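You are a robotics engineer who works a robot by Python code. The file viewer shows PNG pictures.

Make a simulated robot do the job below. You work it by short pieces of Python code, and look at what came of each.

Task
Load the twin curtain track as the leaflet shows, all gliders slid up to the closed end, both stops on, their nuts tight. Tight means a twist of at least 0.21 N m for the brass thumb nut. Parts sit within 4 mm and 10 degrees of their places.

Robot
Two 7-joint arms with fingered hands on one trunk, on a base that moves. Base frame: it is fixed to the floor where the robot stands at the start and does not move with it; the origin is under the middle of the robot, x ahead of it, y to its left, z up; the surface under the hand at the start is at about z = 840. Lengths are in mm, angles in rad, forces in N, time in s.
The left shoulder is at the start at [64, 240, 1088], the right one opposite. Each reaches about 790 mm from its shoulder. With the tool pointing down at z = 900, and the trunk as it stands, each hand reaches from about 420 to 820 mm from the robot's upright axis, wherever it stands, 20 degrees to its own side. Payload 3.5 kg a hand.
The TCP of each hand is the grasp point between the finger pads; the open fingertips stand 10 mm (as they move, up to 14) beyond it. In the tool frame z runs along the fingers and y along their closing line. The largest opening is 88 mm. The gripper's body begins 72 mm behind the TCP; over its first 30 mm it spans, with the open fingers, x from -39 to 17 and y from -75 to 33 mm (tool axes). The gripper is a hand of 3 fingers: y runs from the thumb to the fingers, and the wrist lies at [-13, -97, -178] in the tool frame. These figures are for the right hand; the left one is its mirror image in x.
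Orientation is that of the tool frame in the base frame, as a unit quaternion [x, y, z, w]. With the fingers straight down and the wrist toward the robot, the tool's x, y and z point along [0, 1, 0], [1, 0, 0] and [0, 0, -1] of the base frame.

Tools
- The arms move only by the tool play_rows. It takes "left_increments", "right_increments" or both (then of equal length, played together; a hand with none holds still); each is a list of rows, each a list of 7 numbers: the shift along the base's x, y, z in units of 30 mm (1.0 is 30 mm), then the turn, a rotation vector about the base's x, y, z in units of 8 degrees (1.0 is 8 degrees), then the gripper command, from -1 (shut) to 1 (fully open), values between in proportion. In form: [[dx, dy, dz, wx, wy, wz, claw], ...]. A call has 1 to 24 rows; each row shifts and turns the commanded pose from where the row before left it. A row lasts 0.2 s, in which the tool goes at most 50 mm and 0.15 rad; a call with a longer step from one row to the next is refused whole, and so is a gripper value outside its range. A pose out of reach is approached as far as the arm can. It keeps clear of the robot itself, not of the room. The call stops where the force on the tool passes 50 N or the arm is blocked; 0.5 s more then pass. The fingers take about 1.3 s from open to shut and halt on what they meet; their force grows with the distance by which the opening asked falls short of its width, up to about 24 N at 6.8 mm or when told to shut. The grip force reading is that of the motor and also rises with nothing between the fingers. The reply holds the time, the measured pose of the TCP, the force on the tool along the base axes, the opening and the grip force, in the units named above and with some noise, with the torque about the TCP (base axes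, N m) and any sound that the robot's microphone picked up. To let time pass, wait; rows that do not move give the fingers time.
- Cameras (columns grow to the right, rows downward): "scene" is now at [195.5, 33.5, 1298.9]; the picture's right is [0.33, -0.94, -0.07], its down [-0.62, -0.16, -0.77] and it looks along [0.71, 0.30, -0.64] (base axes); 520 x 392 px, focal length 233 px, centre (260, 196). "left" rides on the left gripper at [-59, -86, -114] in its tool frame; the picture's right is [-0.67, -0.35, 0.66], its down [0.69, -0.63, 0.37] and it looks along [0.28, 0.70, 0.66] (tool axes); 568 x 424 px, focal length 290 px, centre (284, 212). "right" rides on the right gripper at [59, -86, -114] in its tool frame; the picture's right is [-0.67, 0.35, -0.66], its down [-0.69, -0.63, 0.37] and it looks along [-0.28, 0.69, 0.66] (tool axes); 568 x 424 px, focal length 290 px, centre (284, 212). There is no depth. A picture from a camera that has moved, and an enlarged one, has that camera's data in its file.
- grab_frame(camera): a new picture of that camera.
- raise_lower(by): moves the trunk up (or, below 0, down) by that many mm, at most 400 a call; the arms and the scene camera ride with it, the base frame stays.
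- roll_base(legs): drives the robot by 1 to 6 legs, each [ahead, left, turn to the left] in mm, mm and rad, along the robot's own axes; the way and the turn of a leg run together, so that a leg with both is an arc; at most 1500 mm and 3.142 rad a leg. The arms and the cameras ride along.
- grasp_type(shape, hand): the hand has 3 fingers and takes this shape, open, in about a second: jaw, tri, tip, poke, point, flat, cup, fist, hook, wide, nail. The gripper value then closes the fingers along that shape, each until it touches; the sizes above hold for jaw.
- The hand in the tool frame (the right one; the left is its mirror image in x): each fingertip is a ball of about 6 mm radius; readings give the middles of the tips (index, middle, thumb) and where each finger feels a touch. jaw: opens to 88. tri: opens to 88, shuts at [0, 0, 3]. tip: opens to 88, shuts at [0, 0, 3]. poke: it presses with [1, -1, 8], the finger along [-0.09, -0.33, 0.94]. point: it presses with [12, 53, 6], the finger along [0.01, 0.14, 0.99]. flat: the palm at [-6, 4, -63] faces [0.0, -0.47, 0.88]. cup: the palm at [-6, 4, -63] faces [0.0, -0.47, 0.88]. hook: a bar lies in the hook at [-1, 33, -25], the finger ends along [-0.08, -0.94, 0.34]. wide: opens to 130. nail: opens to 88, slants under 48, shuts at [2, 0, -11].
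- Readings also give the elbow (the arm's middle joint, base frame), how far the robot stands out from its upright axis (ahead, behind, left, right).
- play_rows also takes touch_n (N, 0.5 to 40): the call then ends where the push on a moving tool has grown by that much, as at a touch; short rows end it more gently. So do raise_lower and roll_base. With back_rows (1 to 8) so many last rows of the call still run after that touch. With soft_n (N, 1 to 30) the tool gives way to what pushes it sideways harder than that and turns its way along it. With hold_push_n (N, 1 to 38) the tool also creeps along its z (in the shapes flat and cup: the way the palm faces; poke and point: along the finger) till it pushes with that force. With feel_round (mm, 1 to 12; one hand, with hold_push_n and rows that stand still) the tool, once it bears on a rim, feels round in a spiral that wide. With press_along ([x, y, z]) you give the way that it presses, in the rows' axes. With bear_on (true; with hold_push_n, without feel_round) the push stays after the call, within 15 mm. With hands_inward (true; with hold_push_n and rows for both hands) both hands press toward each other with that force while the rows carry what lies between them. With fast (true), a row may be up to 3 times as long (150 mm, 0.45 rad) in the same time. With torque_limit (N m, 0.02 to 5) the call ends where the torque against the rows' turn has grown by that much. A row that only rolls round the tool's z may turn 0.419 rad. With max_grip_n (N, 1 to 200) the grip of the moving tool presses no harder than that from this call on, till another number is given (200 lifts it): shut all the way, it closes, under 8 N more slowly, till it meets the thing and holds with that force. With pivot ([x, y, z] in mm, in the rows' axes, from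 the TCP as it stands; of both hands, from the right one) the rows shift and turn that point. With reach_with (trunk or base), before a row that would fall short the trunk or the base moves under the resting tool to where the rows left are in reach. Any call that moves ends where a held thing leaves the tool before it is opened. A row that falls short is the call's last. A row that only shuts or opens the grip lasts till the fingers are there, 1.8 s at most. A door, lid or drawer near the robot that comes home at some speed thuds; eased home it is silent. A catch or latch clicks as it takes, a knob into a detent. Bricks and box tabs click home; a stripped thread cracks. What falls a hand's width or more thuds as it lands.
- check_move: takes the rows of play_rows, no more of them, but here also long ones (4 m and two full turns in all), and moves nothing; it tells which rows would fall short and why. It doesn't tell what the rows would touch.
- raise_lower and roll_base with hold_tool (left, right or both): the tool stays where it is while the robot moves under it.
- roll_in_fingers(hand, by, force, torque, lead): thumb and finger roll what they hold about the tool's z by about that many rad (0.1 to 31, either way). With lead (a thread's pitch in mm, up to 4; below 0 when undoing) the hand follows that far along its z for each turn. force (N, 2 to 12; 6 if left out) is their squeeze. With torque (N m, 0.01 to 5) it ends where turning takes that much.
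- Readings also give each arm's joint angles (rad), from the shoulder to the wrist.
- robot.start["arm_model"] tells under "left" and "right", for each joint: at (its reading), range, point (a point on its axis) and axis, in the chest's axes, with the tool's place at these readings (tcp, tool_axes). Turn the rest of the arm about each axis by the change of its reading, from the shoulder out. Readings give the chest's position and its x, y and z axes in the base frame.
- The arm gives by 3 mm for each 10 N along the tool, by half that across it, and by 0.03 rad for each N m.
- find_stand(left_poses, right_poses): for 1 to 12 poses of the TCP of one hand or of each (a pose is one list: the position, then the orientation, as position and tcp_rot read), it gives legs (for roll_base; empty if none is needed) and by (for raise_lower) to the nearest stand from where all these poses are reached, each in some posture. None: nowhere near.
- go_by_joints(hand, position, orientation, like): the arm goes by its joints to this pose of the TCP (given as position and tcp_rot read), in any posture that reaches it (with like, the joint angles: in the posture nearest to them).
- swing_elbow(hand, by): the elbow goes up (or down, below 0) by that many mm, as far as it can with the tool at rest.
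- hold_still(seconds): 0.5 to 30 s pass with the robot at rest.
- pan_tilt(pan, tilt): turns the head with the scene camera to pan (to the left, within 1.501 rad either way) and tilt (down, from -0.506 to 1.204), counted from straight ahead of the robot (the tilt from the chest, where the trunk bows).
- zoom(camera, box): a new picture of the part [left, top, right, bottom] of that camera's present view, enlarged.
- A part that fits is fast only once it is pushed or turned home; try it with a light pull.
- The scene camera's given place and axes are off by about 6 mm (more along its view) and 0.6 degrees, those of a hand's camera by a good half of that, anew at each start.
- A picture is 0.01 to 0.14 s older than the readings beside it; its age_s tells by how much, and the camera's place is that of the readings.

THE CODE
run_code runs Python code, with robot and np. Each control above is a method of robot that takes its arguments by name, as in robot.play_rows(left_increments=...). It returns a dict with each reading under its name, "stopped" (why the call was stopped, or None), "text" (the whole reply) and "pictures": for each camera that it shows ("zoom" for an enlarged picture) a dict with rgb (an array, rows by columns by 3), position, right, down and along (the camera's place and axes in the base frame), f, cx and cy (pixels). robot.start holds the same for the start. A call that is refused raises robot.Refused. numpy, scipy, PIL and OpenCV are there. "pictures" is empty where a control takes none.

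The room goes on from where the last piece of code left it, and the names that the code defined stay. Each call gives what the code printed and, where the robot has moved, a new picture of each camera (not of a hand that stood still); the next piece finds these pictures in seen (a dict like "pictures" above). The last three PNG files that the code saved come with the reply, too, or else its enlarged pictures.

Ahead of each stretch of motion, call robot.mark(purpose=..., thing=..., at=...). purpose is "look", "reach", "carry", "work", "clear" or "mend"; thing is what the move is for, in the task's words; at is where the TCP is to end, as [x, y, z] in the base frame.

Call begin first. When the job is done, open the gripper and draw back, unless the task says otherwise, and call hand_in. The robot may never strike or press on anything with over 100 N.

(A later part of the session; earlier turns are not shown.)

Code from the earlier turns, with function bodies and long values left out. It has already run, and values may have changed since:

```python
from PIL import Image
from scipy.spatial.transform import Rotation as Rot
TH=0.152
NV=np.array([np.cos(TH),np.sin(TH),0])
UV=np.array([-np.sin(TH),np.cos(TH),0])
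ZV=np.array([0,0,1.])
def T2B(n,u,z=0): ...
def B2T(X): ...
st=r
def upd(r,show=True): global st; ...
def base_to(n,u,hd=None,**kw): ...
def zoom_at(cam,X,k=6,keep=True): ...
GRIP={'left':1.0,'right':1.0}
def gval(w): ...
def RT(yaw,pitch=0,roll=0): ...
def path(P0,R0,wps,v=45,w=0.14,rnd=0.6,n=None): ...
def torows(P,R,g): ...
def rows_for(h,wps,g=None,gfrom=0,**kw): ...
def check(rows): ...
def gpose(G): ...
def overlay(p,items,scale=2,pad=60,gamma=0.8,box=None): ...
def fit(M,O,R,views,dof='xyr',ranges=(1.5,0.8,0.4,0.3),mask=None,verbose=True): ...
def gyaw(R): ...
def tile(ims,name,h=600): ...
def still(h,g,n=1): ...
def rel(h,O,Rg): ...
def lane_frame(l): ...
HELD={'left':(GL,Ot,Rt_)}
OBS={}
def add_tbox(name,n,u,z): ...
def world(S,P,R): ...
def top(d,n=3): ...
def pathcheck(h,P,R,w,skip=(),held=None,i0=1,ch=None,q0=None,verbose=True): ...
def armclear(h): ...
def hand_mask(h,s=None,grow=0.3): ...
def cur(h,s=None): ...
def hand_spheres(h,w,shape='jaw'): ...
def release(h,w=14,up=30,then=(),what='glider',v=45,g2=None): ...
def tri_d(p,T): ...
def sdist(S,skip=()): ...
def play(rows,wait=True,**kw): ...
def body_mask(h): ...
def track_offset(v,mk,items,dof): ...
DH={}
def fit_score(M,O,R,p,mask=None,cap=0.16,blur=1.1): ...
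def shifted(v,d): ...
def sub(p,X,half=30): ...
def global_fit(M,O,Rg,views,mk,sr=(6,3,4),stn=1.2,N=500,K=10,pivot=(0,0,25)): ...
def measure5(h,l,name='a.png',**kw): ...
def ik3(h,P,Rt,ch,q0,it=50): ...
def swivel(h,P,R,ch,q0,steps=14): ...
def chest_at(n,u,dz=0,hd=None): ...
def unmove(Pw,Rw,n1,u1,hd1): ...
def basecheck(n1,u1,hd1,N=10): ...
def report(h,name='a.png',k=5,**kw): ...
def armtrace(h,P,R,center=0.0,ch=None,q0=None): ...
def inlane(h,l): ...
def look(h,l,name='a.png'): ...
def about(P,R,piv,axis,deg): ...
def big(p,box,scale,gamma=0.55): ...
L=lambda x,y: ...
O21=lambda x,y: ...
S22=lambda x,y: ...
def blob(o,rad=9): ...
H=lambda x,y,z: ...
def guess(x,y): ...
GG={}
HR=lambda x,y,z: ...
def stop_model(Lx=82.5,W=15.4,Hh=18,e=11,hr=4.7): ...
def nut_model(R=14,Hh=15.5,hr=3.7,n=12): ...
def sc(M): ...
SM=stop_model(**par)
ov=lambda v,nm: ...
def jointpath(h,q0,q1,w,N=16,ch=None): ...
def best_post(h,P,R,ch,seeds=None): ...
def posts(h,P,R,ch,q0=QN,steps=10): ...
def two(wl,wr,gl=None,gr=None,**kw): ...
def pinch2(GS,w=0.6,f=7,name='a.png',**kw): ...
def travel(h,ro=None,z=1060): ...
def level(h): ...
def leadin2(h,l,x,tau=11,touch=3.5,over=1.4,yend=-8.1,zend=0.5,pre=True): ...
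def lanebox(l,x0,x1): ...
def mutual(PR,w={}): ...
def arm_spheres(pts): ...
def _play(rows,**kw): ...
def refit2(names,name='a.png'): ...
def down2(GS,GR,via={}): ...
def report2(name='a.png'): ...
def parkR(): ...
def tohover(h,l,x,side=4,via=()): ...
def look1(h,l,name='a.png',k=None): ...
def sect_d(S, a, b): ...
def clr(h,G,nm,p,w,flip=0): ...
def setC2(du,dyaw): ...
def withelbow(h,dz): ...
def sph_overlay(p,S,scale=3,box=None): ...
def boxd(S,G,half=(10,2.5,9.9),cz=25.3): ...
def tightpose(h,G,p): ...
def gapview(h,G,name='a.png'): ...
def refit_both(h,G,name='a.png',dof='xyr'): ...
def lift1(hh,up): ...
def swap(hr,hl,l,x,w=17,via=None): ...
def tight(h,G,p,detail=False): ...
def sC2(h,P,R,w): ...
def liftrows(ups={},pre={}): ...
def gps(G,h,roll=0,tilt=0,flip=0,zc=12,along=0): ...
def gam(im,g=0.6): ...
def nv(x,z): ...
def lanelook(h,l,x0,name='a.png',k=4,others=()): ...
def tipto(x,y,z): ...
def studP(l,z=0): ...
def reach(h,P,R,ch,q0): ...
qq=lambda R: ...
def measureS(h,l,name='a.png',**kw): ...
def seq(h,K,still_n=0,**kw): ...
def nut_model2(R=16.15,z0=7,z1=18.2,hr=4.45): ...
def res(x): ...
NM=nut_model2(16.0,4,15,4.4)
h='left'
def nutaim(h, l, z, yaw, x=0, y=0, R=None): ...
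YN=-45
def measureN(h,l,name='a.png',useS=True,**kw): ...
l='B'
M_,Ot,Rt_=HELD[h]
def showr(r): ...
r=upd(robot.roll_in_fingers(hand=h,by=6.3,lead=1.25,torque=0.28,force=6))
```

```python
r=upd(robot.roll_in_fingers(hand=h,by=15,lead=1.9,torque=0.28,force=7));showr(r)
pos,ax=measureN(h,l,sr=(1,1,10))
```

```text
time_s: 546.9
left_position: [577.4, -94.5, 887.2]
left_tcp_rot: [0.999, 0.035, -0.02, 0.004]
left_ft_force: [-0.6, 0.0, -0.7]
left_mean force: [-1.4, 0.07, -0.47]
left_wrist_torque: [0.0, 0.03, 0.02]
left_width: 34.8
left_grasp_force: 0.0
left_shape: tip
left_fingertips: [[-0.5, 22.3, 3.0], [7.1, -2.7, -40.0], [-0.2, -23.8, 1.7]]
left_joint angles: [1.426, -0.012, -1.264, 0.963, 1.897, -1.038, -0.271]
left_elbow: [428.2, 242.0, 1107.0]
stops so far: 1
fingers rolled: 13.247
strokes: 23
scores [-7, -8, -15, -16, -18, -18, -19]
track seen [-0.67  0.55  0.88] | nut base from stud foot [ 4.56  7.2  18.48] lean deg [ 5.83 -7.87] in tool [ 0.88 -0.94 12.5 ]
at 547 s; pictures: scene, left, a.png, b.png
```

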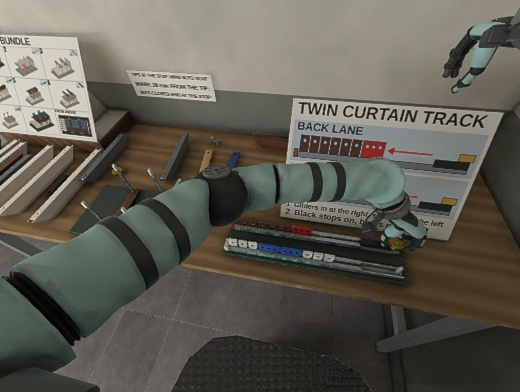

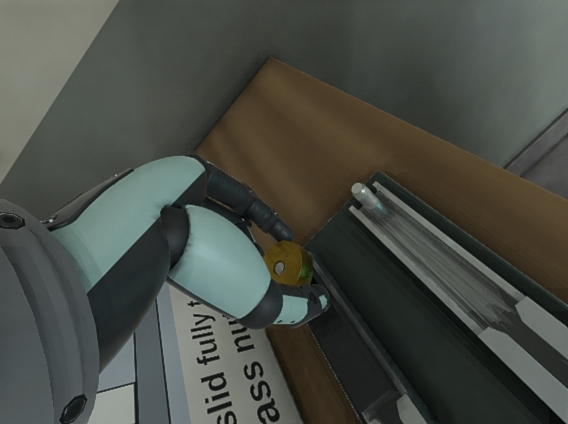

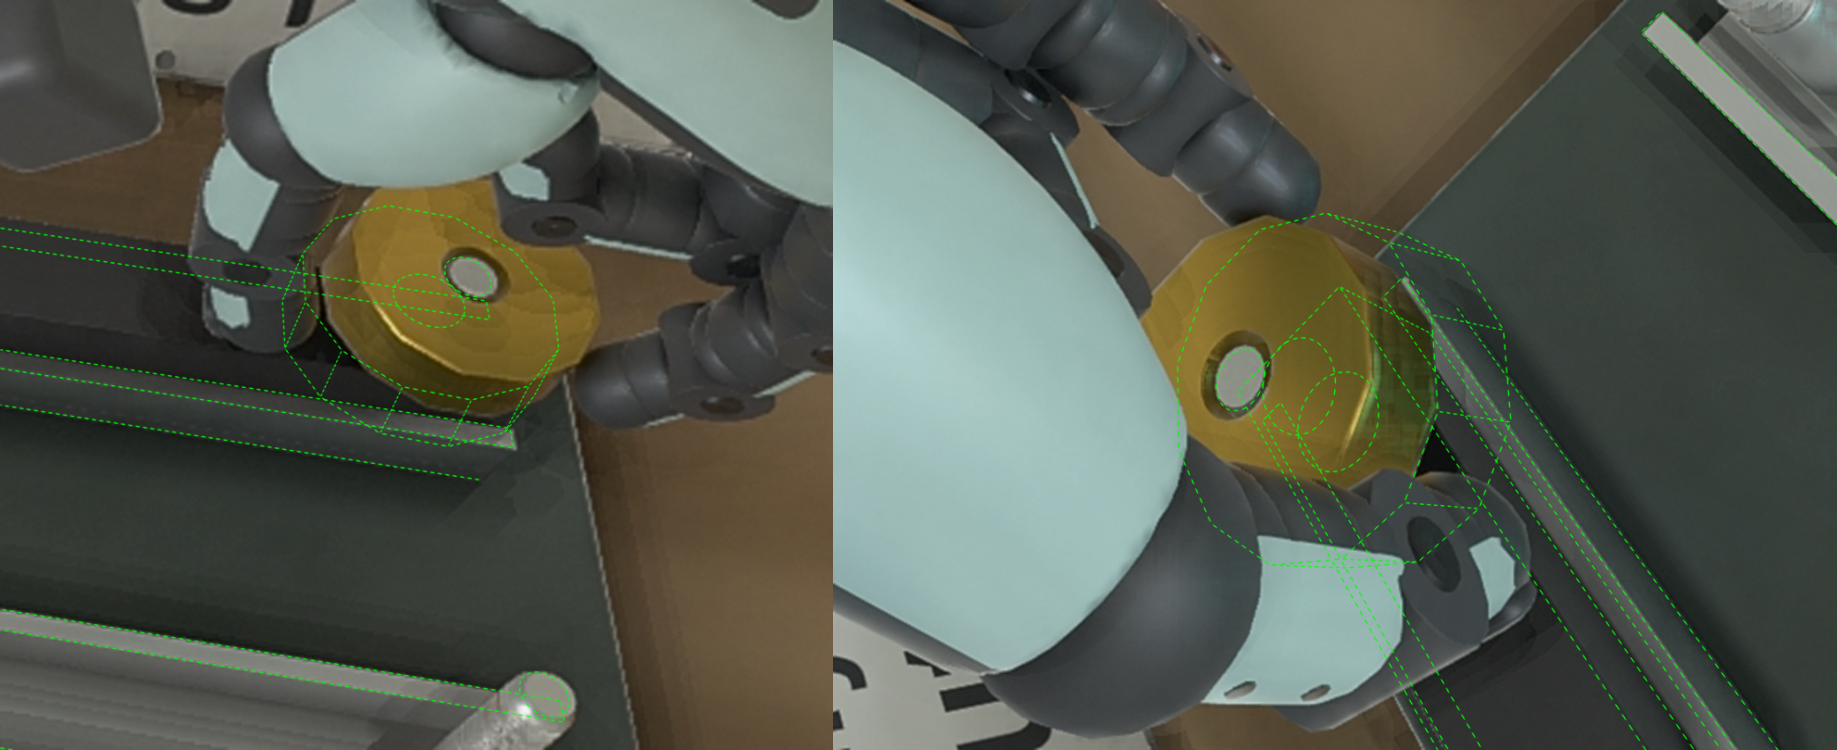

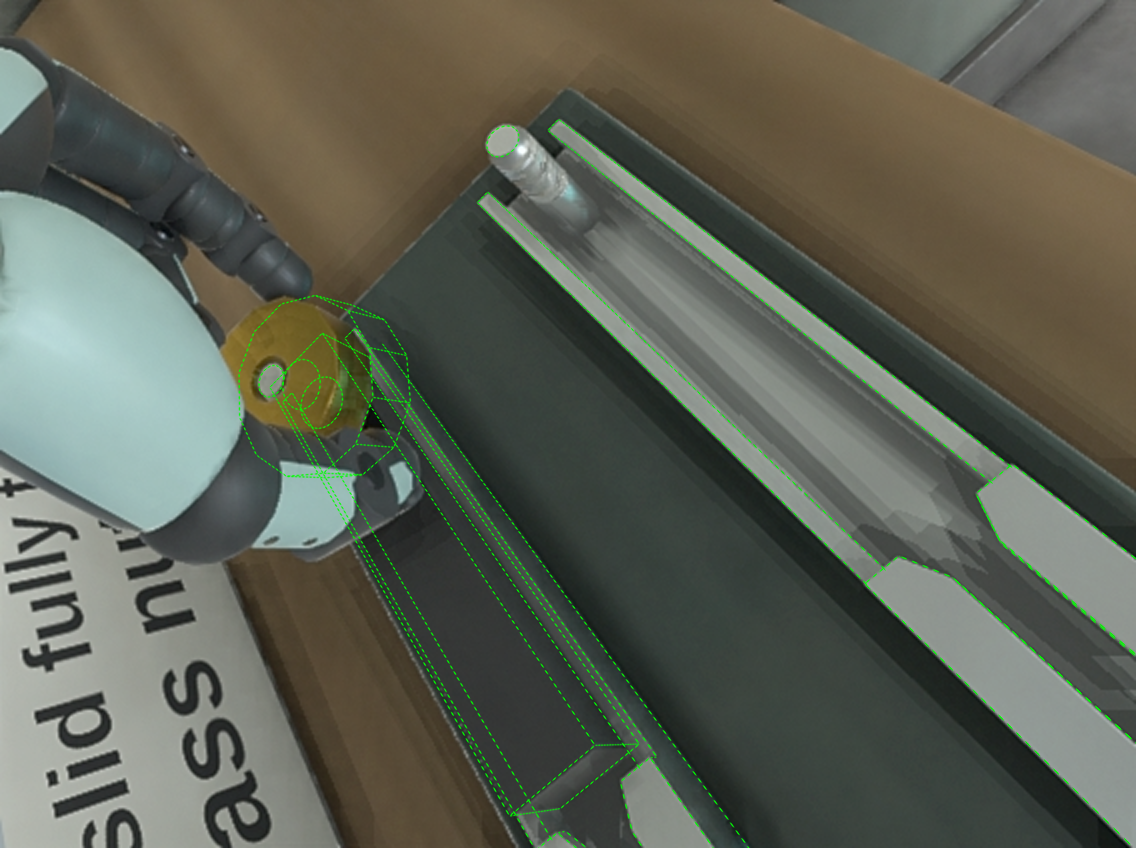

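```python
print(r['stopped']);print(r['text']);print([k for k in r]);armclear(h)
```

```text
None
time_s: 546.9
left_position: [577.4, -94.5, 887.2]
left_tcp_rot: [0.999, 0.035, -0.02, 0.004]
left_ft_force: [-0.6, 0.0, -0.7]
left_mean force: [-1.4, 0.07, -0.47]
left_wrist_torque: [0.0, 0.03, 0.02]
left_width: 34.8
left_grasp_force: 0.0
left_shape: tip
left_fingertips: [[-0.5, 22.3, 3.0], [7.1, -2.7, -40.0], [-0.2, -23.8, 1.7]]
left_joint angles: [1.426, -0.012, -1.264, 0.963, 1.897, -1.038, -0.271]
left_elbow: [428.2, 242.0, 1107.0]
right_position: [757.0, -73.6, 1176.7]
right_tcp_rot: [0.611, 0.784, 0.081, 0.064]
right_ft_force: [0.2, 1.1, 0.9]
right_mean force: [0.31, 0.05, 0.19]
right_wrist_torque: [-0.02, 0.01, -0.03]
right_width: 24.8
right_grasp_force: 0.1
right_shape: jaw
right_fingertips: [[5.0, 18.7, 4.4], [-9.3, 19.5, 1.8], [0.1, -20.5, 2.7]]
right_joint angles: [1.655, 1.251, -1.173, 1.696, 1.595, -1.321, 1.206]
right_elbow: [450.1, -336.1, 1276.5]
trunk travel left (down, up): [-263.0, 191.0]
robot x, y, heading: [120.9, 63.4, 0.152]
stands out: [652.0, 264.0, 311.0, 515.0]
chest position: [127.5, 63.5, 1188.2]
chest axes: [[0.9836, 0.1497, -0.101], [-0.1503, 0.9886, 0.0016], [0.1001, 0.0136, 0.9949]]
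head pan, tilt: [0.201, 0.801]
stops so far: 1
fingers rolled: 13.247
strokes: 23
['stopped', 'text', 'time_s', 'left_position', 'left_tcp_rot', 'left_ft_force', 'left_mean force', 'left_wrist_torque', 'left_width', 'left_grasp_force', 'left_shape', 'left_fingertips', 'left_joint angles', 'left_elbow', 'right_position', 'right_tcp_rot', 'right_ft_force', 'right_mean force', 'right_wrist_torque', 'right_width', 'right_grasp_force', 'right_shape', 'right_fingertips', 'right_joint angles', 'right_elbow', 'trunk travel left (down, up)', 'robot x, y, heading', 'stands out', 'chest position', 'chest axes', 'head pan, tilt', 'stops so far', 'fingers rolled', 'strokes', 'pictures']
arm leaflet:96 prop:99 leaflet_top:137 | hand stopB:5 trackB:11 studB:11 trackF:32
at 547 s; pictures: none, as the robot has not moved
```

```python
def nutfit(h,l,name='a.png',z0=17,cams=None):
    Ol,Rl=lane_frame(l);mk0=hand_mask(h);mkb=body_mask(h);c=Ol+Rl@np.array([-75.8,0,z0])
    stops=[(SM,lane_frame(k)[0]+Rl@np.array([-45.8,0,0]),Rl) for k in 'FB' if 'stop'+k in OBS]
    zA=zoom_at(h,c+10*ZV,k=3.6);zw=zoom_at(h,lane_frame('F')[0]-45*Rl[:,0]+30*NV,k=1.5)
    dh=track_offset(zw,mkb,[(NM,c,Rl)]+stops,'xyz');DH[h]=dh;out=[]
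    for a in np.arange(0,30,3):
      for dz in(-1,0.5,2):
        R=Rl@Rot.from_euler('z',np.radians(a)).as_matrix();O1,R1=fit(NM,c+dh+dz*ZV,R,[zA],dof='xyzr',ranges=(0.9,0.6,0.35),mask=mk0,verbose=False);out.append((fit_score(NM,O1,R1,zA,mk0),O1,R1))
    s,O1,R1=max(out,key=lambda a:a[0]);m=Rl.T@R1
    print('score',round(s),'track',Rl.T@dh,'nut',Rl.T@(O1-Ol-dh)+[75.8,0,0],'angle mod 30',round(np.degrees(np.arctan2(m[1,0],m[0,0]))%30,1))
    Ot,Rt_=rel(h,O1,R1);print('nut in tool',Ot,'tips in nut',((np.array(st[h+'_fingertips'])-Ot)@cur(h)[1].T@Rl).round(1).tolist())
    Image.fromarray(overlay(zA,[(NM,O1,R1)],scale=1.8,box=[0,0,568,424])).save(name);return O1,R1
HELD[h]=None;O1,R1=nutfit(h,l)
P0,R0=cur(h);print(top(sdist(world(hand_spheres(h,88),P0,R0)),5))
def jawnut(h,l,yaw,zt=26.8):
    Ol,Rl=lane_frame(l);R=RT(yaw);sx=1 if h=='left' else -1
    return Ol+DH.get(h,0)+Rl@np.array([-75.8,0,zt])-R@np.array([1.2*sx,-0.2,3]),R
Pj,Rj=jawnut(h,l,-32)
rows,P,R_=rows_for(h,[(Pj+2*ZV,RT(-60)),(Pj,Rj)],g=gval(40));pathcheck(h,P,R_,42,skip=('studB',));print(check({h:rows})[:100])
```

```text
score 31 track [-0.67  0.55  0.87] nut [-0.62  0.06 17.91] angle mod 30 28.7
nut in tool [ 8.47  3.58 12.81] tips in nut [[-17.8, 10.2, 10.3], [6.5, -1.3, 52.8], [28.1, 5.7, 11.3]]
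stopB:5 trackB:11 table:36 studB:38 trackF:40
9 rows | hand stopB:5@1 trackB:11@1 studF:22@9 trackF:22@9 leaflet:30@9 | arm leaflet:95@1 prop:98@1 | held  | margin 0.35 ik err 0.0
every row is in reach
left fingertips at the last pose, as now bent (base frame): [[605.0, -108.0, 8
at 547 s; pictures: scene, a.png
```

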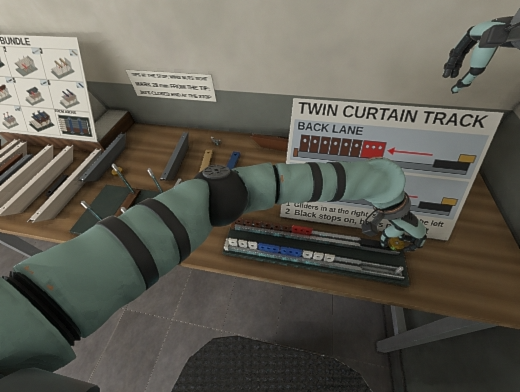

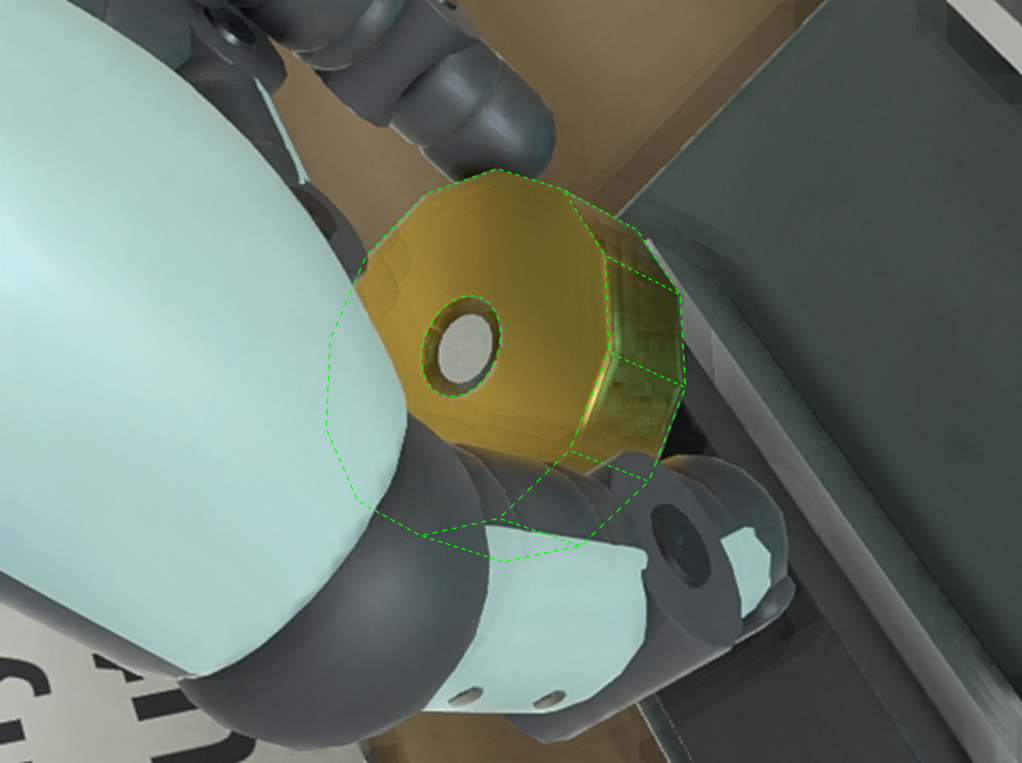

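```python
robot.mark(purpose='mend',thing='brass thumb nut, gripping it anew to tighten',at=[float(v) for v in Pj])
rows,P,R_=rows_for(h,[(P0+T2B(4,-2,14),R0,10),(Pj+22*ZV,Rj)],g=1.0)
pathcheck(h,P,R_,88,skip=('studB',))
r=play({h:rows});print(r['stopped'])
r=upd(robot.grasp_type(shape='jaw',hand=h));GRIP[h]=1.0
O1,R1=nutfit(h,l)
Pj,Rj=jawnut(h,l,-32,27.3);P0,R0=cur(h)
rows=torows(np.array([P0+(Pj-P0)*t for t in(0,0.15,0.4,0.65,0.85,1)]),Rot.from_matrix([R0]+[Rj]*5),gval(42))
r=play({h:rows},touch_n=3);print(r['stopped'])
O1,R1=nutfit(h,l)
```

```text
11 rows | hand stopB:7@1 trackB:13@1 leaflet:22@11 studF:23@11 prop:27@11 | arm leaflet:93@1 prop:95@1 | held  | margin 0.38 ik err 0.0
left T [ 563.83 -184.7   907.7 ] yaw/pitch/roll [-31.81   0.     0.41] w 82.2 gf 0.1 F [ 0.49 -0.08 -0.2 ] q [ 1.65 -0.02 -1.53  1.26  1.23 -1.25  1.66] elb [ 466.5   156.67 1163.8 ]
  off aim [-1.36  0.26  0.25]
None
score 104 track [-0.8   0.66  1.38] nut [-0.04  0.07 18.31] angle mod 30 1.0
nut in tool [-0.01  0.22 32.71] tips in nut [[-30.3, -38.7, 30.8], [-17.4, -42.2, 28.9], [26.4, 42.7, 32.2]]
left T [ 561.51 -186.67  887.  ] yaw/pitch/roll [-32.12  -0.19   0.29] w 40.5 gf 0.0 F [-0.42  0.57  0.  ] q [ 1.61 -0.05 -1.55  1.22  1.18 -1.22  1.65] elb [ 465.11  151.52 1147.8 ]
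  off aim [-1.42 -0.88 -0.11]
None
score 47 track [-0.77  0.03  0.86] nut [-0.21 -0.06 18.17] angle mod 30 28.8
nut in tool [ 2.86  1.22 12.56] tips in nut [[-19.0, -16.0, 9.6], [-8.6, -25.4, 9.4], [12.8, 25.3, 10.0]]
at 555 s; pictures: scene, left, a.png
```

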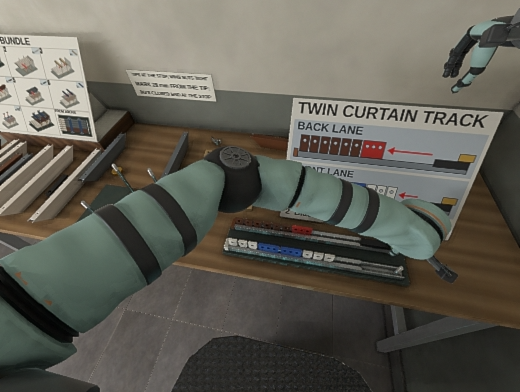

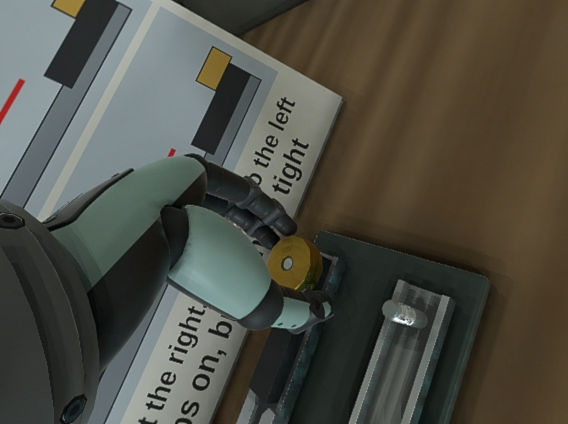

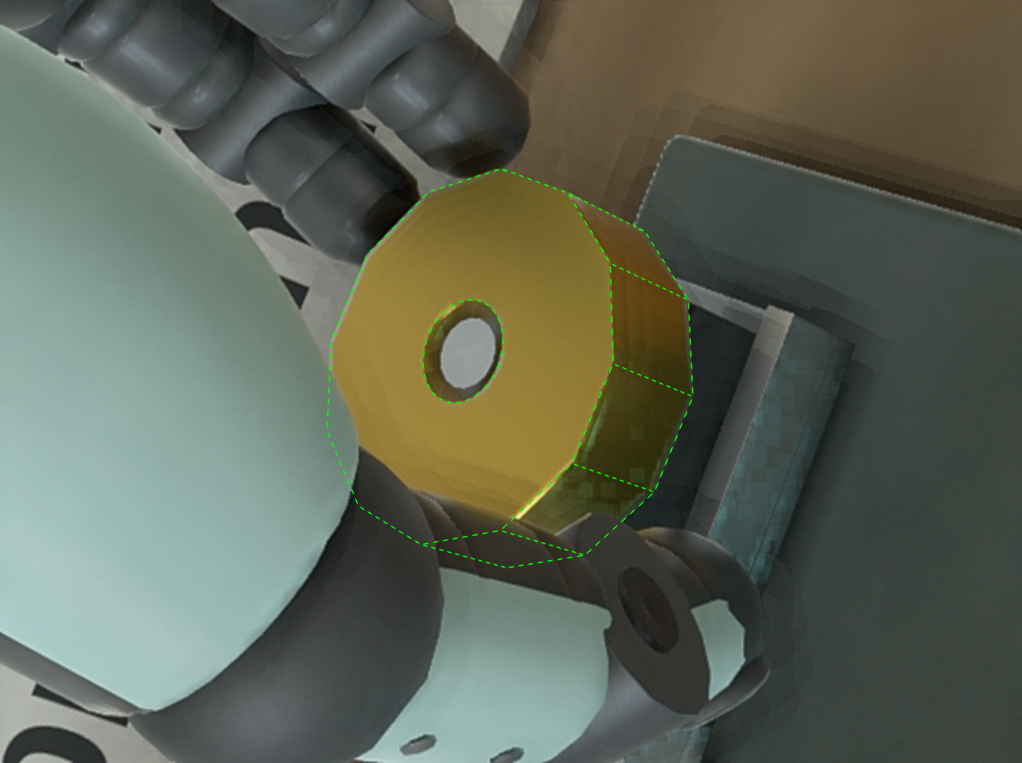

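```python
P0,R0=cur(h);Ot,_=rel(h,O1,R1);d=R0@np.array([Ot[0]-1.2,Ot[1]+0.2,0])
robot.mark(purpose='work',thing='brass thumb nut, tightening it',at=[float(v) for v in P0+d])
r=play({h:torows(np.array([P0,P0+d]),Rot.from_matrix([R0]*2),GRIP[h])+still(h,-1.0)+still(h,-1.0,2)},max_grip_n=200)
print(r['stopped'],st[h+'_fingertips'],st.get(h+'_touch'),r.get(h+'_mean force'),st[h+'_wrist_torque'])
O1,R1=nutfit(h,l)
```

```text
left T [ 563.94 -186.64  886.4 ] yaw/pitch/roll [-31.96  -0.06   0.1 ] w 21.9 gf 24.1 F [-1.77 -1.65 -0.3 ] q [ 1.61 -0.04 -1.55  1.22  1.18 -1.22  1.64] elb [ 461.73  155.28 1146.3 ]
  off aim [-0.57  0.91 -0.53]
None [[-5.7, 17.3, 3.4], [9.9, 15.9, 3.2], [-1.4, -18.9, 2.0]] [[-4.2, 14.0, 3.1], [7.4, 12.0, 3.0], [-0.1, -16.5, 1.5]] [-1.39, -1.46, 0.44] [-0.03, 0.0, 0.04]
score 41 track [-0.12  0.74  0.12] nut [-0.24 -0.63 17.57] angle mod 30 0.1
nut in tool [ 1.21  0.34 13.37] tips in nut [[-14.9, -10.6, 9.9], [-1.0, -17.8, 10.2], [8.1, 17.7, 11.4]]
at 557 s; pictures: scene, left, a.png
```

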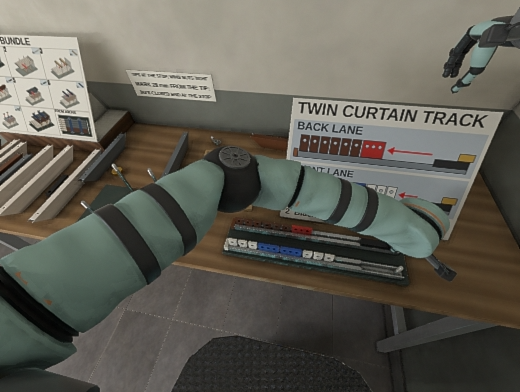

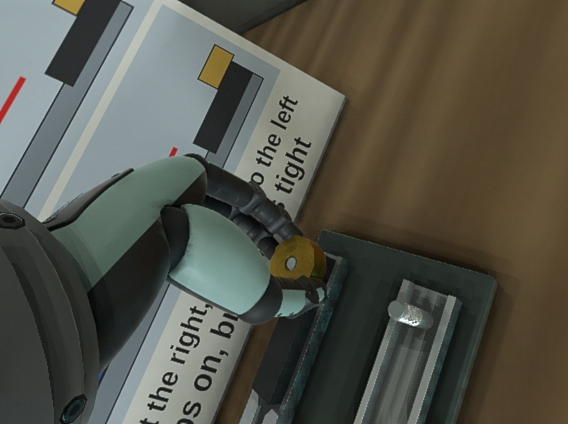

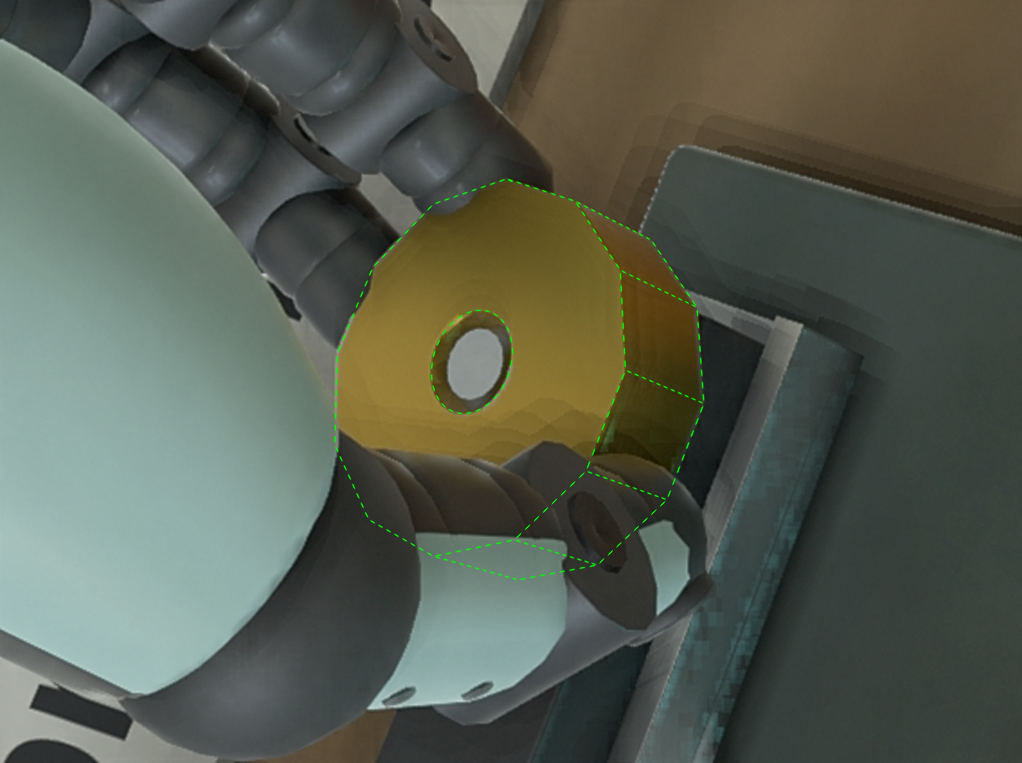

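```python
def twist(h,O1,n=12,step=2.0,tl=0.26):
    P0,R0=cur(h);pv=(O1-P0)*[1,1,0]
    rows=[[0,0,0,0,0,-step/8,-1.0]]*n
    r=play({h:rows},wait=False,torque_limit=tl,pivot=[float(v) for v in pv])
    print('stopped:',r['stopped']);print('torque',r[h+'_wrist_torque'],'F',r[h+'_ft_force'],'tips',r[h+'_fingertips'],r.get(h+'_touch'));return r
r=twist(h,O1)
O1,R1=nutfit(h,l)
```

```text
STOPPED: stopped in row 8 (left hand): the torque grew by the amount asked; the commanded pose is now the measured one
left T [ 564.35 -186.6   886.4 ] yaw/pitch/roll [-45.12   0.1    0.05] w 19.9 gf 24.2 F [-1.08  0.87 -0.2 ] q [ 1.6   0.01 -1.55  1.23  1.2  -1.02  1.33] elb [ 470.55  167.89 1145.9 ]
stopped: stopped in row 8 (left hand): the torque grew by the amount asked; the commanded pose is now the measured one
torque [0.01, -0.01, 0.34] F [-1.2, 0.7, -0.2] tips [[-6.2, 15.4, 2.5], [9.9, 15.9, 3.2], [-4.2, -19.2, 1.7]] [[-6.1, 12.5, 2.5], [6.9, 12.4, 4.1], [-1.6, -15.5, 1.6]]
score 36 track [-0.8  -0.5   1.56] nut [-0.43 -0.4  17.6 ] angle mod 30 26.6
nut in tool [ 1.92 -0.21 11.94] tips in nut [[-16.9, -5.1, 9.4], [-5.9, -17.0, 8.7], [9.2, 17.7, 10.3]]
at 559 s; pictures: scene, left, a.png
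```

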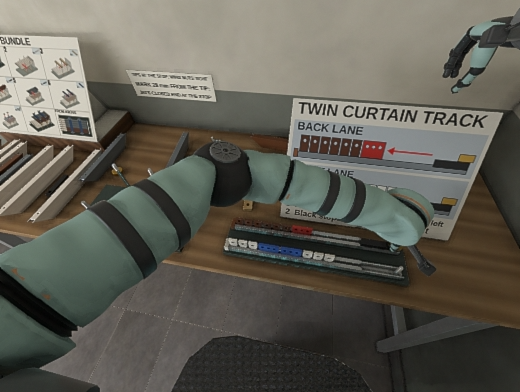

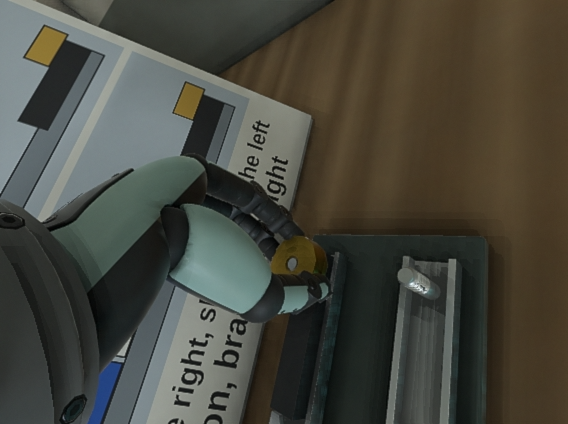

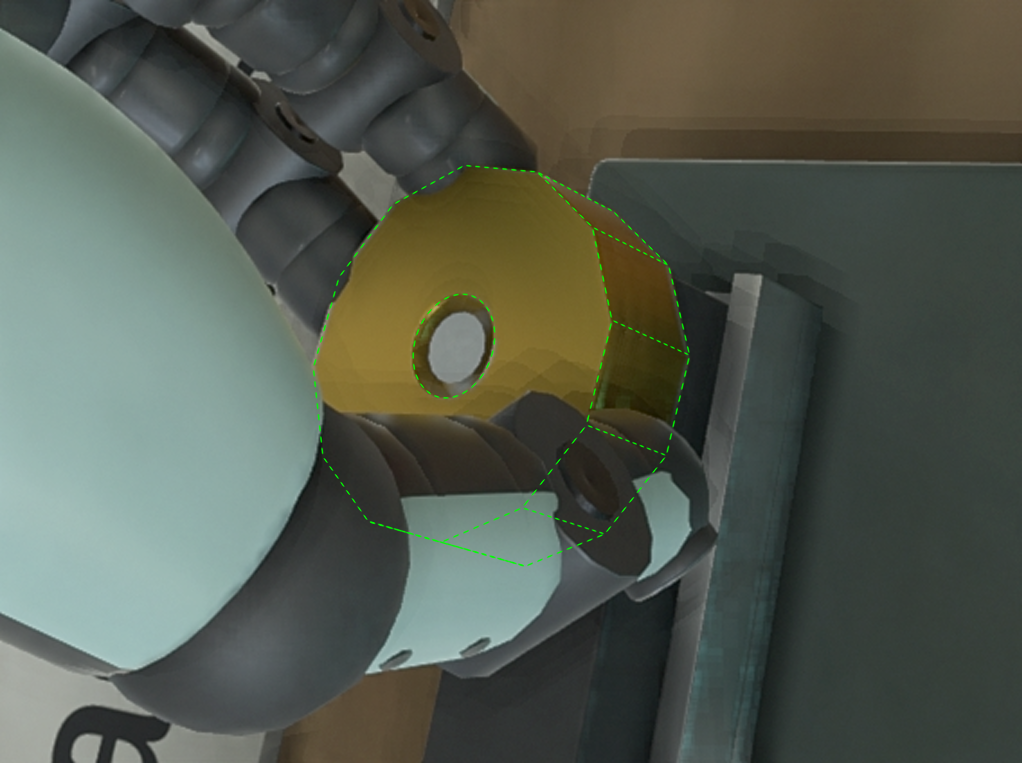

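```python
add_tbox('nutB',(564.1-16,564.1+16),(-184.3-16,-184.3+16),(876,888))
GG['N2']=dict(c=T2B(690.5,638.3,841.3),yaw=9.9,M=NM)
G=GG['SB']
for w in(20,24):
  S=hand_spheres('left',w)
  for ro in(-10,0):
    for ti in(-8,-4,0,4,8):
        P,R=gps(G,'left',ro,ti,1,zc=13,along=0);print(w,ro,ti,round(np.degrees(np.arctan2(R[:,1]@UV,R[:,1]@NV))),top(sdist(world(S,P,R),('SB','table')),3))
for k in('C1','C2','GL','jigbase'):print(k,B2T(OBS[k][0]),OBS[k][1],np.degrees(np.arctan2(OBS[k][2][1,0],OBS[k][2][0,0])-TH))
qL=np.array([1.63,1.41,-1.44,2.17,1.41,-1.11,1.63]);qR=np.array([1.5,1.2,-1.3,1.8,1.4,-1.3,1.3])
f=lambda x:None if x is None else (x[0],float(x[1]),x[2])
for b in[(100,680),(130,680),(160,680),(130,740),(160,740),(130,800),(160,800)]:
    ch=chest_at(*b,-70)
    print(b,'SB',[f(reach('left',*gps(G,'left',ro,0,1,zc=13),ch,qL)) for ro in(-10,0)],'N2',[f(reach('right',GG['N2']['c']+13*ZV,RT(y),ch,qR)) for y in(10,40)])
```

```text
20 -10 -8 -87 C2:5 C1:10 GL:47
20 -10 -4 -87 C1:8 C2:8 GL:44
20 -10 0 -87 C1:6 C2:11 GL:42
20 -10 4 -87 C1:4 C2:13 GL:41
20 -10 8 -87 C1:2 C2:16 GL:39
20 0 -8 -87 C2:5 C1:11 GL:47
20 0 -4 -87 C1:8 C2:8 GL:44
20 0 0 -87 C1:5 C2:11 GL:42
20 0 4 -87 C1:4 C2:13 GL:40
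20 0 8 -87 C1:2 C2:16 GL:39
24 -10 -8 -87 C2:4 C1:8 GL:44
24 -10 -4 -87 C1:5 C2:7 GL:42
24 -10 0 -87 C1:3 C2:9 GL:40
24 -10 4 -87 C1:2 C2:12 GL:39
24 -10 8 -87 C1:0 C2:14 GL:37
24 0 -8 -87 C2:4 C1:9 GL:45
24 0 -4 -87 C1:6 C2:7 GL:42
24 0 0 -87 C1:3 C2:9 GL:40
24 0 4 -87 C1:1 C2:12 GL:38
24 0 8 -87 C1:-0 C2:14 GL:37
C1 [609.   734.54 861.  ] [149.92   8.2   20.  ] -179.64539640076882
C2 [608.3  845.45 861.  ] [149.88   8.2   20.  ] -179.6132663938088
GL [731.5 698.7 861. ] [120.07   8.2   20.  ] -179.5443107405225
jigbase [556.5 477.5 847. ] [ 93.5 159.5   6. ] -1.5902773407317584e-15
(100, 680) SB [(0.68, 1.3, 107), (0.83, 1.49, 112)] N2 [(0.97, 1.39, 33), (1.03, 1.32, 16)]
(130, 680) SB [(0.71, 1.47, 107), (0.88, 1.64, 112)] N2 [(0.97, 1.54, 30), (1.03, 1.48, 16)]
(160, 680) SB [(0.74, 1.62, 107), (0.74, 1.77, 112)] N2 [(0.83, 1.68, 27), (0.88, 1.63, 16)]
(130, 740) SB [(0.77, 1.43, 107), (0.92, 1.6, 112)] N2 [(0.88, 1.64, 32), (0.97, 1.55, 17)]
(160, 740) SB [(0.88, 1.58, 106), (0.78, 1.74, 112)] N2 [(0.74, 1.77, 30), (0.82, 1.69, 17)]
(130, 800) SB [(0.89, 1.34, 104), (1.0, 1.51, 112)] N2 [(0.82, 1.69, 36), (0.94, 1.57, 17)]
(160, 800) SB [(0.94, 1.5, 106), (0.86, 1.65, 112)] N2 [(0.69, 1.82, 35), (0.8, 1.71, 17)]
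at 559 s; pictures: none, as the robot has not moved
```

```python
h='left';B6=(130,700,TH)
Pg,Rg=gps(GG['SB'],h,-10,-4,1,zc=13,along=0);print(B2T(Pg))
Pu,Ru=unmove(Pg+200*ZV,Rg,*B6);print(B2T(Pu))
P0,R0=cur(h)
rows,P,R_=release(h,w=44,up=32,then=[(P0+T2B(0,70,110),RT(-55,0,-3)),(Pu,Ru)],g2=gval(22))
q=pathcheck(h,P[1:],R_[1:],44,i0=3);txt=check({h:rows});print(txt[:100],q.round(2))
ch=chest_at(*B6[:2],-70);P2,R2=path(Pg+200*ZV,Rg,[(Pg+50*ZV,Rg),(Pg,Rg)]);armtrace(h,P2,R2,ch=ch,q0=q)
```

```text
[601.66 790.65 857.35]
[ 600.76  135.01 1057.35]
11 rows | hand nutB:31@3 studB:34@3 stopB:47@3 studF:51@3 trackB:52@3 | arm post0:150@11 leaflet_top:156@8 | held  | margin 0.38 ik err 0.0
every row is in reach
left fingertips at the last pose, as now bent (base frame): [[570.0, 209.0, 10 [ 1.33  0.96 -0.98  1.61  2.48 -1.46 -0.2 ]
1 [ 602.  791. 1037.] [ 1.31  0.95 -0.98  1.63  2.44 -1.43 -0.21] 0.0 leaflet2:222 leftsects:229 elb [ 445. 1109. 1168.]
2 [602. 791. 997.] [ 1.23  0.93 -0.99  1.63  2.37 -1.38 -0.27] 0.0 leaflet2:203 leftsects:206 elb [ 442. 1109. 1145.]
3 [602. 791. 957.] [ 1.16  0.89 -1.    1.6   2.3  -1.33 -0.34] 0.0 leaflet2:183 leftsects:184 elb [ 438. 1106. 1123.]
4 [602. 791. 917.] [ 1.09  0.85 -1.02  1.56  2.24 -1.29 -0.41] 0.0 leftsects:158 G4:158 elb [ 434. 1101. 1100.]
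5 [602. 791. 877.] [ 1.03  0.8  -1.03  1.49  2.19 -1.26 -0.48] 0.0 C3:118 G4:121 elb [ 430. 1094. 1078.]
6 [602. 791. 857.] [ 1.01  0.77 -1.03  1.46  2.17 -1.24 -0.52] 0.0 C3:98 G4:103 elb [ 427. 1089. 1067.]
at 559 s; pictures: scene
```

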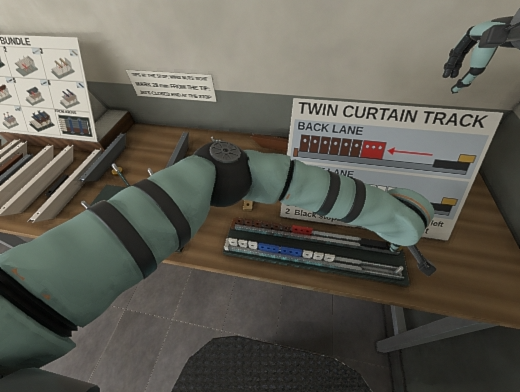

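```python
robot.mark(purpose='clear',thing='brass thumb nut',at=[float(v) for v in Pu])
r=play({h:rows});print(r['stopped'])
Ol,Rl=lane_frame('B');zs=zoom_at('scene',Ol+Rl@np.array([-45,20,10]),k=6)
out=[]
for a in np.arange(0,30,5):
    O1,R1=fit(NM,Ol+Rl@np.array([-75.8,0,17.5]),Rl@Rot.from_euler('z',np.radians(a)).as_matrix(),[zs],dof='xyr',verbose=False);out.append((fit_score(NM,O1,R1,zs,lambda p,X,uv:np.ones(len(X),bool)),O1,R1))
_,O1,R1=max(out,key=lambda a:a[0]);print(Rl.T@(O1-Ol))
Ms=[(SM,Ol+Rl@np.array([-45.8,0,0]),Rl),(NM,O1,R1)]
zt=zoom_at('scene',Ol+Rl@np.array([185,30,10]),k=3.6)
tile([overlay(zs,Ms,scale=2,box=[0,0,520,392]),overlay(zt,[],scale=2,box=[0,0,520,392])],'a.png',700)
basecheck(*B6)
```

```text
left T [ 601.2   137.15 1057.5 ] yaw/pitch/roll [-87.83  -4.5   -9.77] w 20.3 gf 0.1 F [ 0.69 -0.11  0.2 ] q [ 1.38  0.99 -1.04  1.63  2.51 -1.4  -0.25] elb [ 439.64  457.51 1193.8 ]
  off aim [-0.17  1.47 -0.42]
None
[-76.84  -0.58  17.5 ]
left during base move: post1:67 post3:68 jigplate:84 leaflet:107
right during base move: sidewall:44 leaflet_top:66 leaflet:66 prop:108
at 563 s; pictures: scene, left, a.png
```

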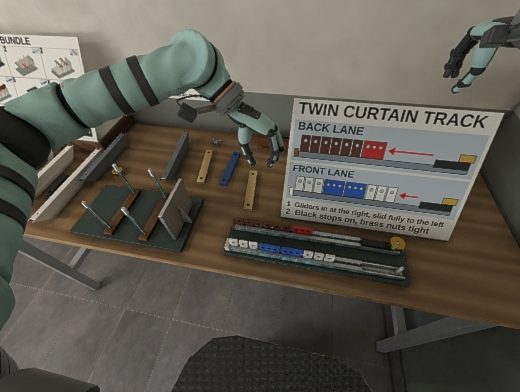

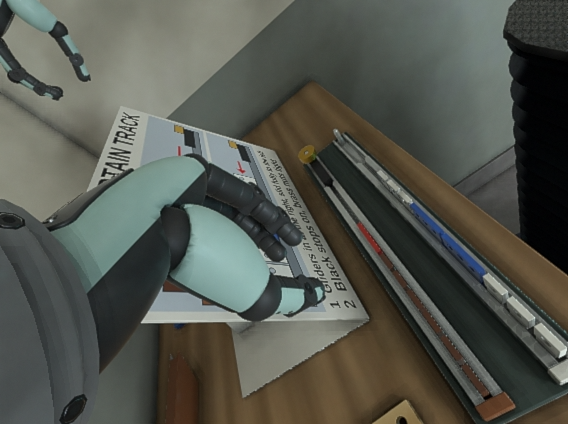

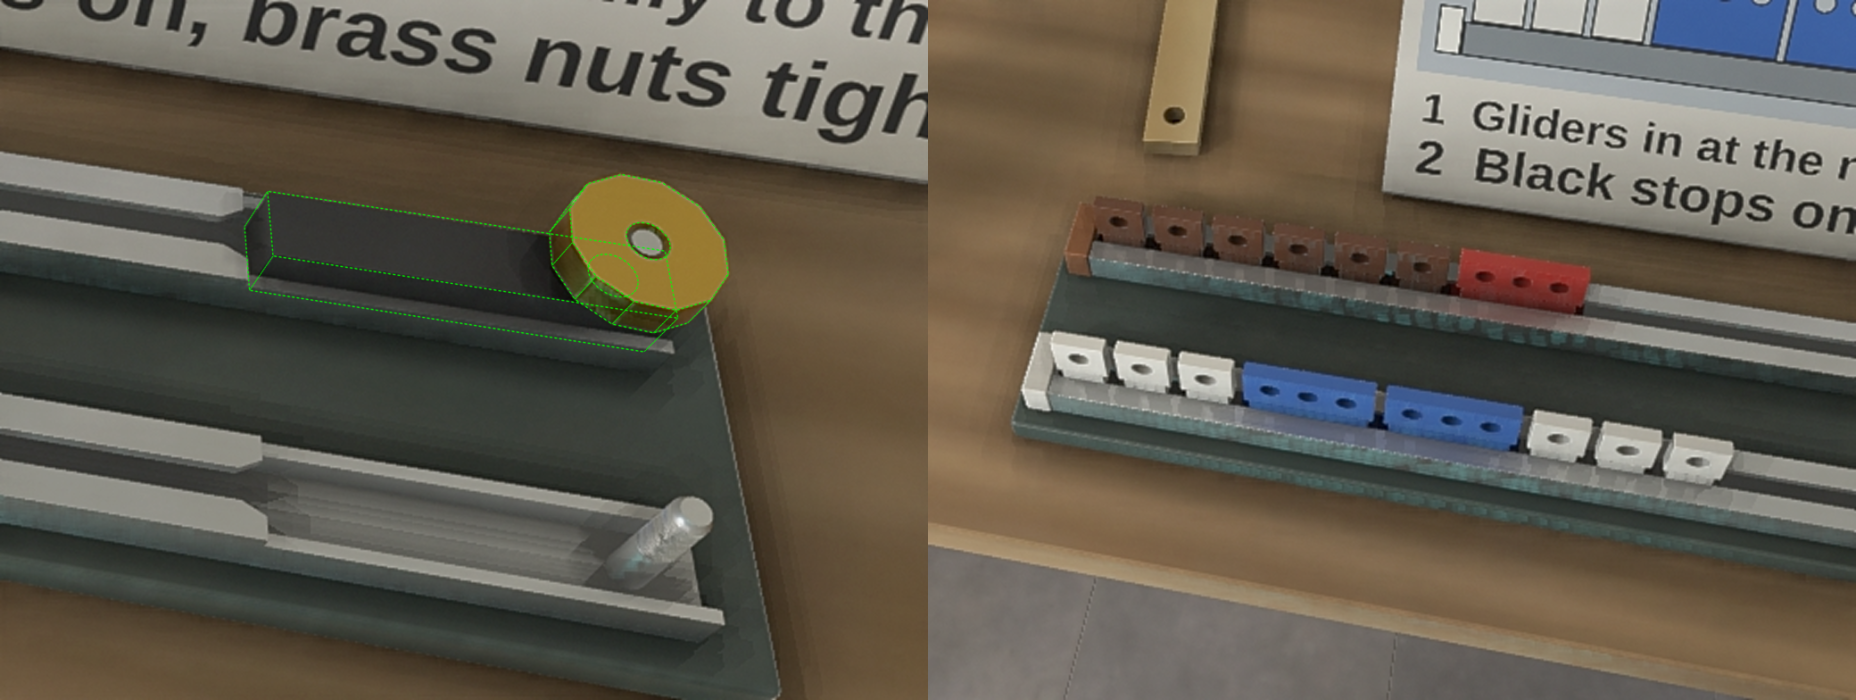

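```python
robot.mark(purpose='reach',thing='second black stop and brass thumb nut',at=[float(v) for v in Pg])
r=base_to(*B6);print(r['stopped'])
G=GG['SB'];GN=GG['N2']
zl=zoom_at('left',G['c']+8*ZV,k=2.8);zs=zoom_at('scene',G['c']+8*ZV,k=6);zr=zoom_at('scene',GN['c']+8*ZV,k=8)
O,R=fit(SM,G['c'],gpose(G)[1],[zl,zs],mask=hand_mask('left'));print(B2T(O),gyaw(R))
On,Rn=fit(NM,GN['c'],gpose(GN)[1],[zr]);print(B2T(On),gyaw(Rn))
tile([overlay(zl,[(SM,O,R)],scale=2,box=[0,0,568,424]),overlay(zs,[(SM,O,R)],scale=2,box=[0,0,520,392]),overlay(zr,[(NM,On,Rn)],scale=2,box=[130,80,390,310])],'a.png',520)
```

```text
base [134.94 700.65] 0.152 out [652.0, 264.0, 478.0, 514.0]
None
fit n 737 inliers 478 med 0.18
[603.1  791.96 841.  ] 92.45395597392336
fit n 217 inliers 190 med 0.18
[691.34 638.37 841.3 ] 10.014819318479288
at 567 s; pictures: scene, right, left, a.png
```

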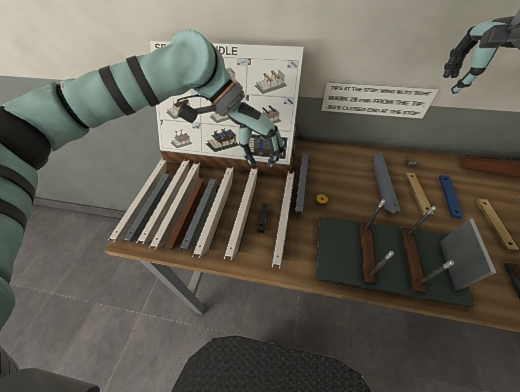

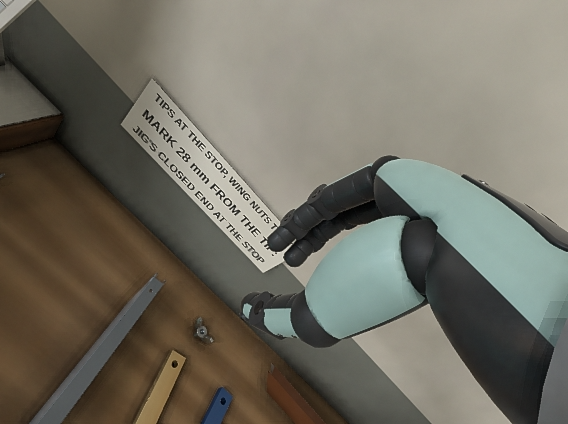

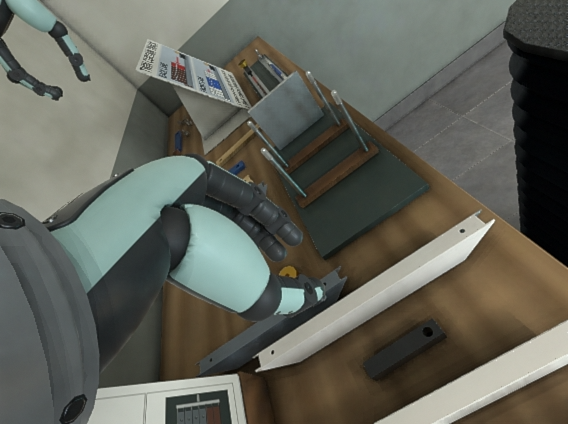

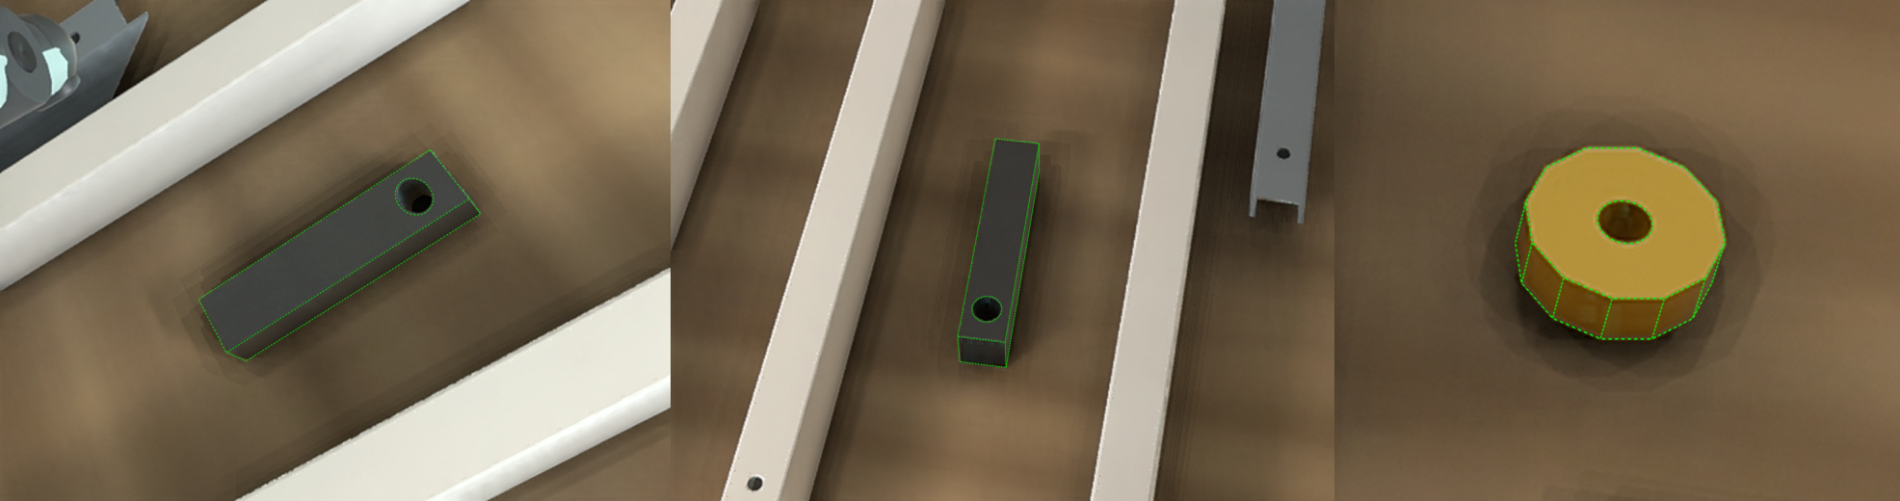

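```python
GG['SB']=G=dict(c=O,yaw=gyaw(R),M=SM);GG['N2']=GN=dict(c=On,yaw=gyaw(Rn),M=NM)
Pg,Rg=gps(G,'left',-10,-4,1,zc=13,along=-4);print(B2T(Pg))
Rq=RT(GN['yaw']);Pq=GN['c']+9.5*ZV-Rq@np.array([0.4,-0.4,3.1])
WL=[(Pg+95*ZV,Rg,45),(Pg+48*ZV,Rg,25)];WR=[(Pq+T2B(10,-25,170),Rq,45),(Pq+85*ZV,Rq,35)]
rows,PR=two(WL,WR,gr=1.0)
pathcheck('left',*PR['left'],21);q=pathcheck('right',*PR['right'],88);mutual(PR,{'right':88});print(check(rows)[:100])
P2,R2=path(Pq+85*ZV,Rq,[(Pq,Rq)]);armtrace('right',P2,R2,q0=q)
print(top(sdist(world(hand_spheres('right',40),Pq,Rq),('N2','table')),3))
```

```text
[597.68 791.16 857.35]
9 rows | hand C2:29@9 C1:32@9 SB:37@9 table:53@9 GL:61@9 | arm leftsects:135@9 G4:140@9 | held  | margin 0.37 ik err 0.0
9 rows | hand GL:61@9 post3:76@7 jigbase:76@9 N2:80@9 C1:88@9 | arm post3:105@9 post2:124@9 | held  | margin 0.76 ik err 0.0
between hands [269, 257, 234, 211, 189, 165, 143, 123, 105, 96]
every row is in reach
left fingertips at the last pose, as now bent (base frame): [[469.0, 855.0, 90
1 [692. 638. 918.] [ 1.4   0.72 -1.39  1.65  1.17 -1.29  1.62] 0.0 post3:86 post2:107 elb [ 475.  357. 1156.]
2 [692. 638. 875.] [ 1.33  0.68 -1.42  1.59  1.07 -1.23  1.61] 0.0 post3:48 post2:74 elb [ 472.  363. 1130.]
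3 [692. 638. 854.] [ 1.29  0.65 -1.43  1.55  1.02 -1.19  1.61] 0.0 post3:30 post2:60 elb [ 470.  366. 1117.]
jigbase:7 GL:31 post3:42
at 567 s; pictures: scene
```

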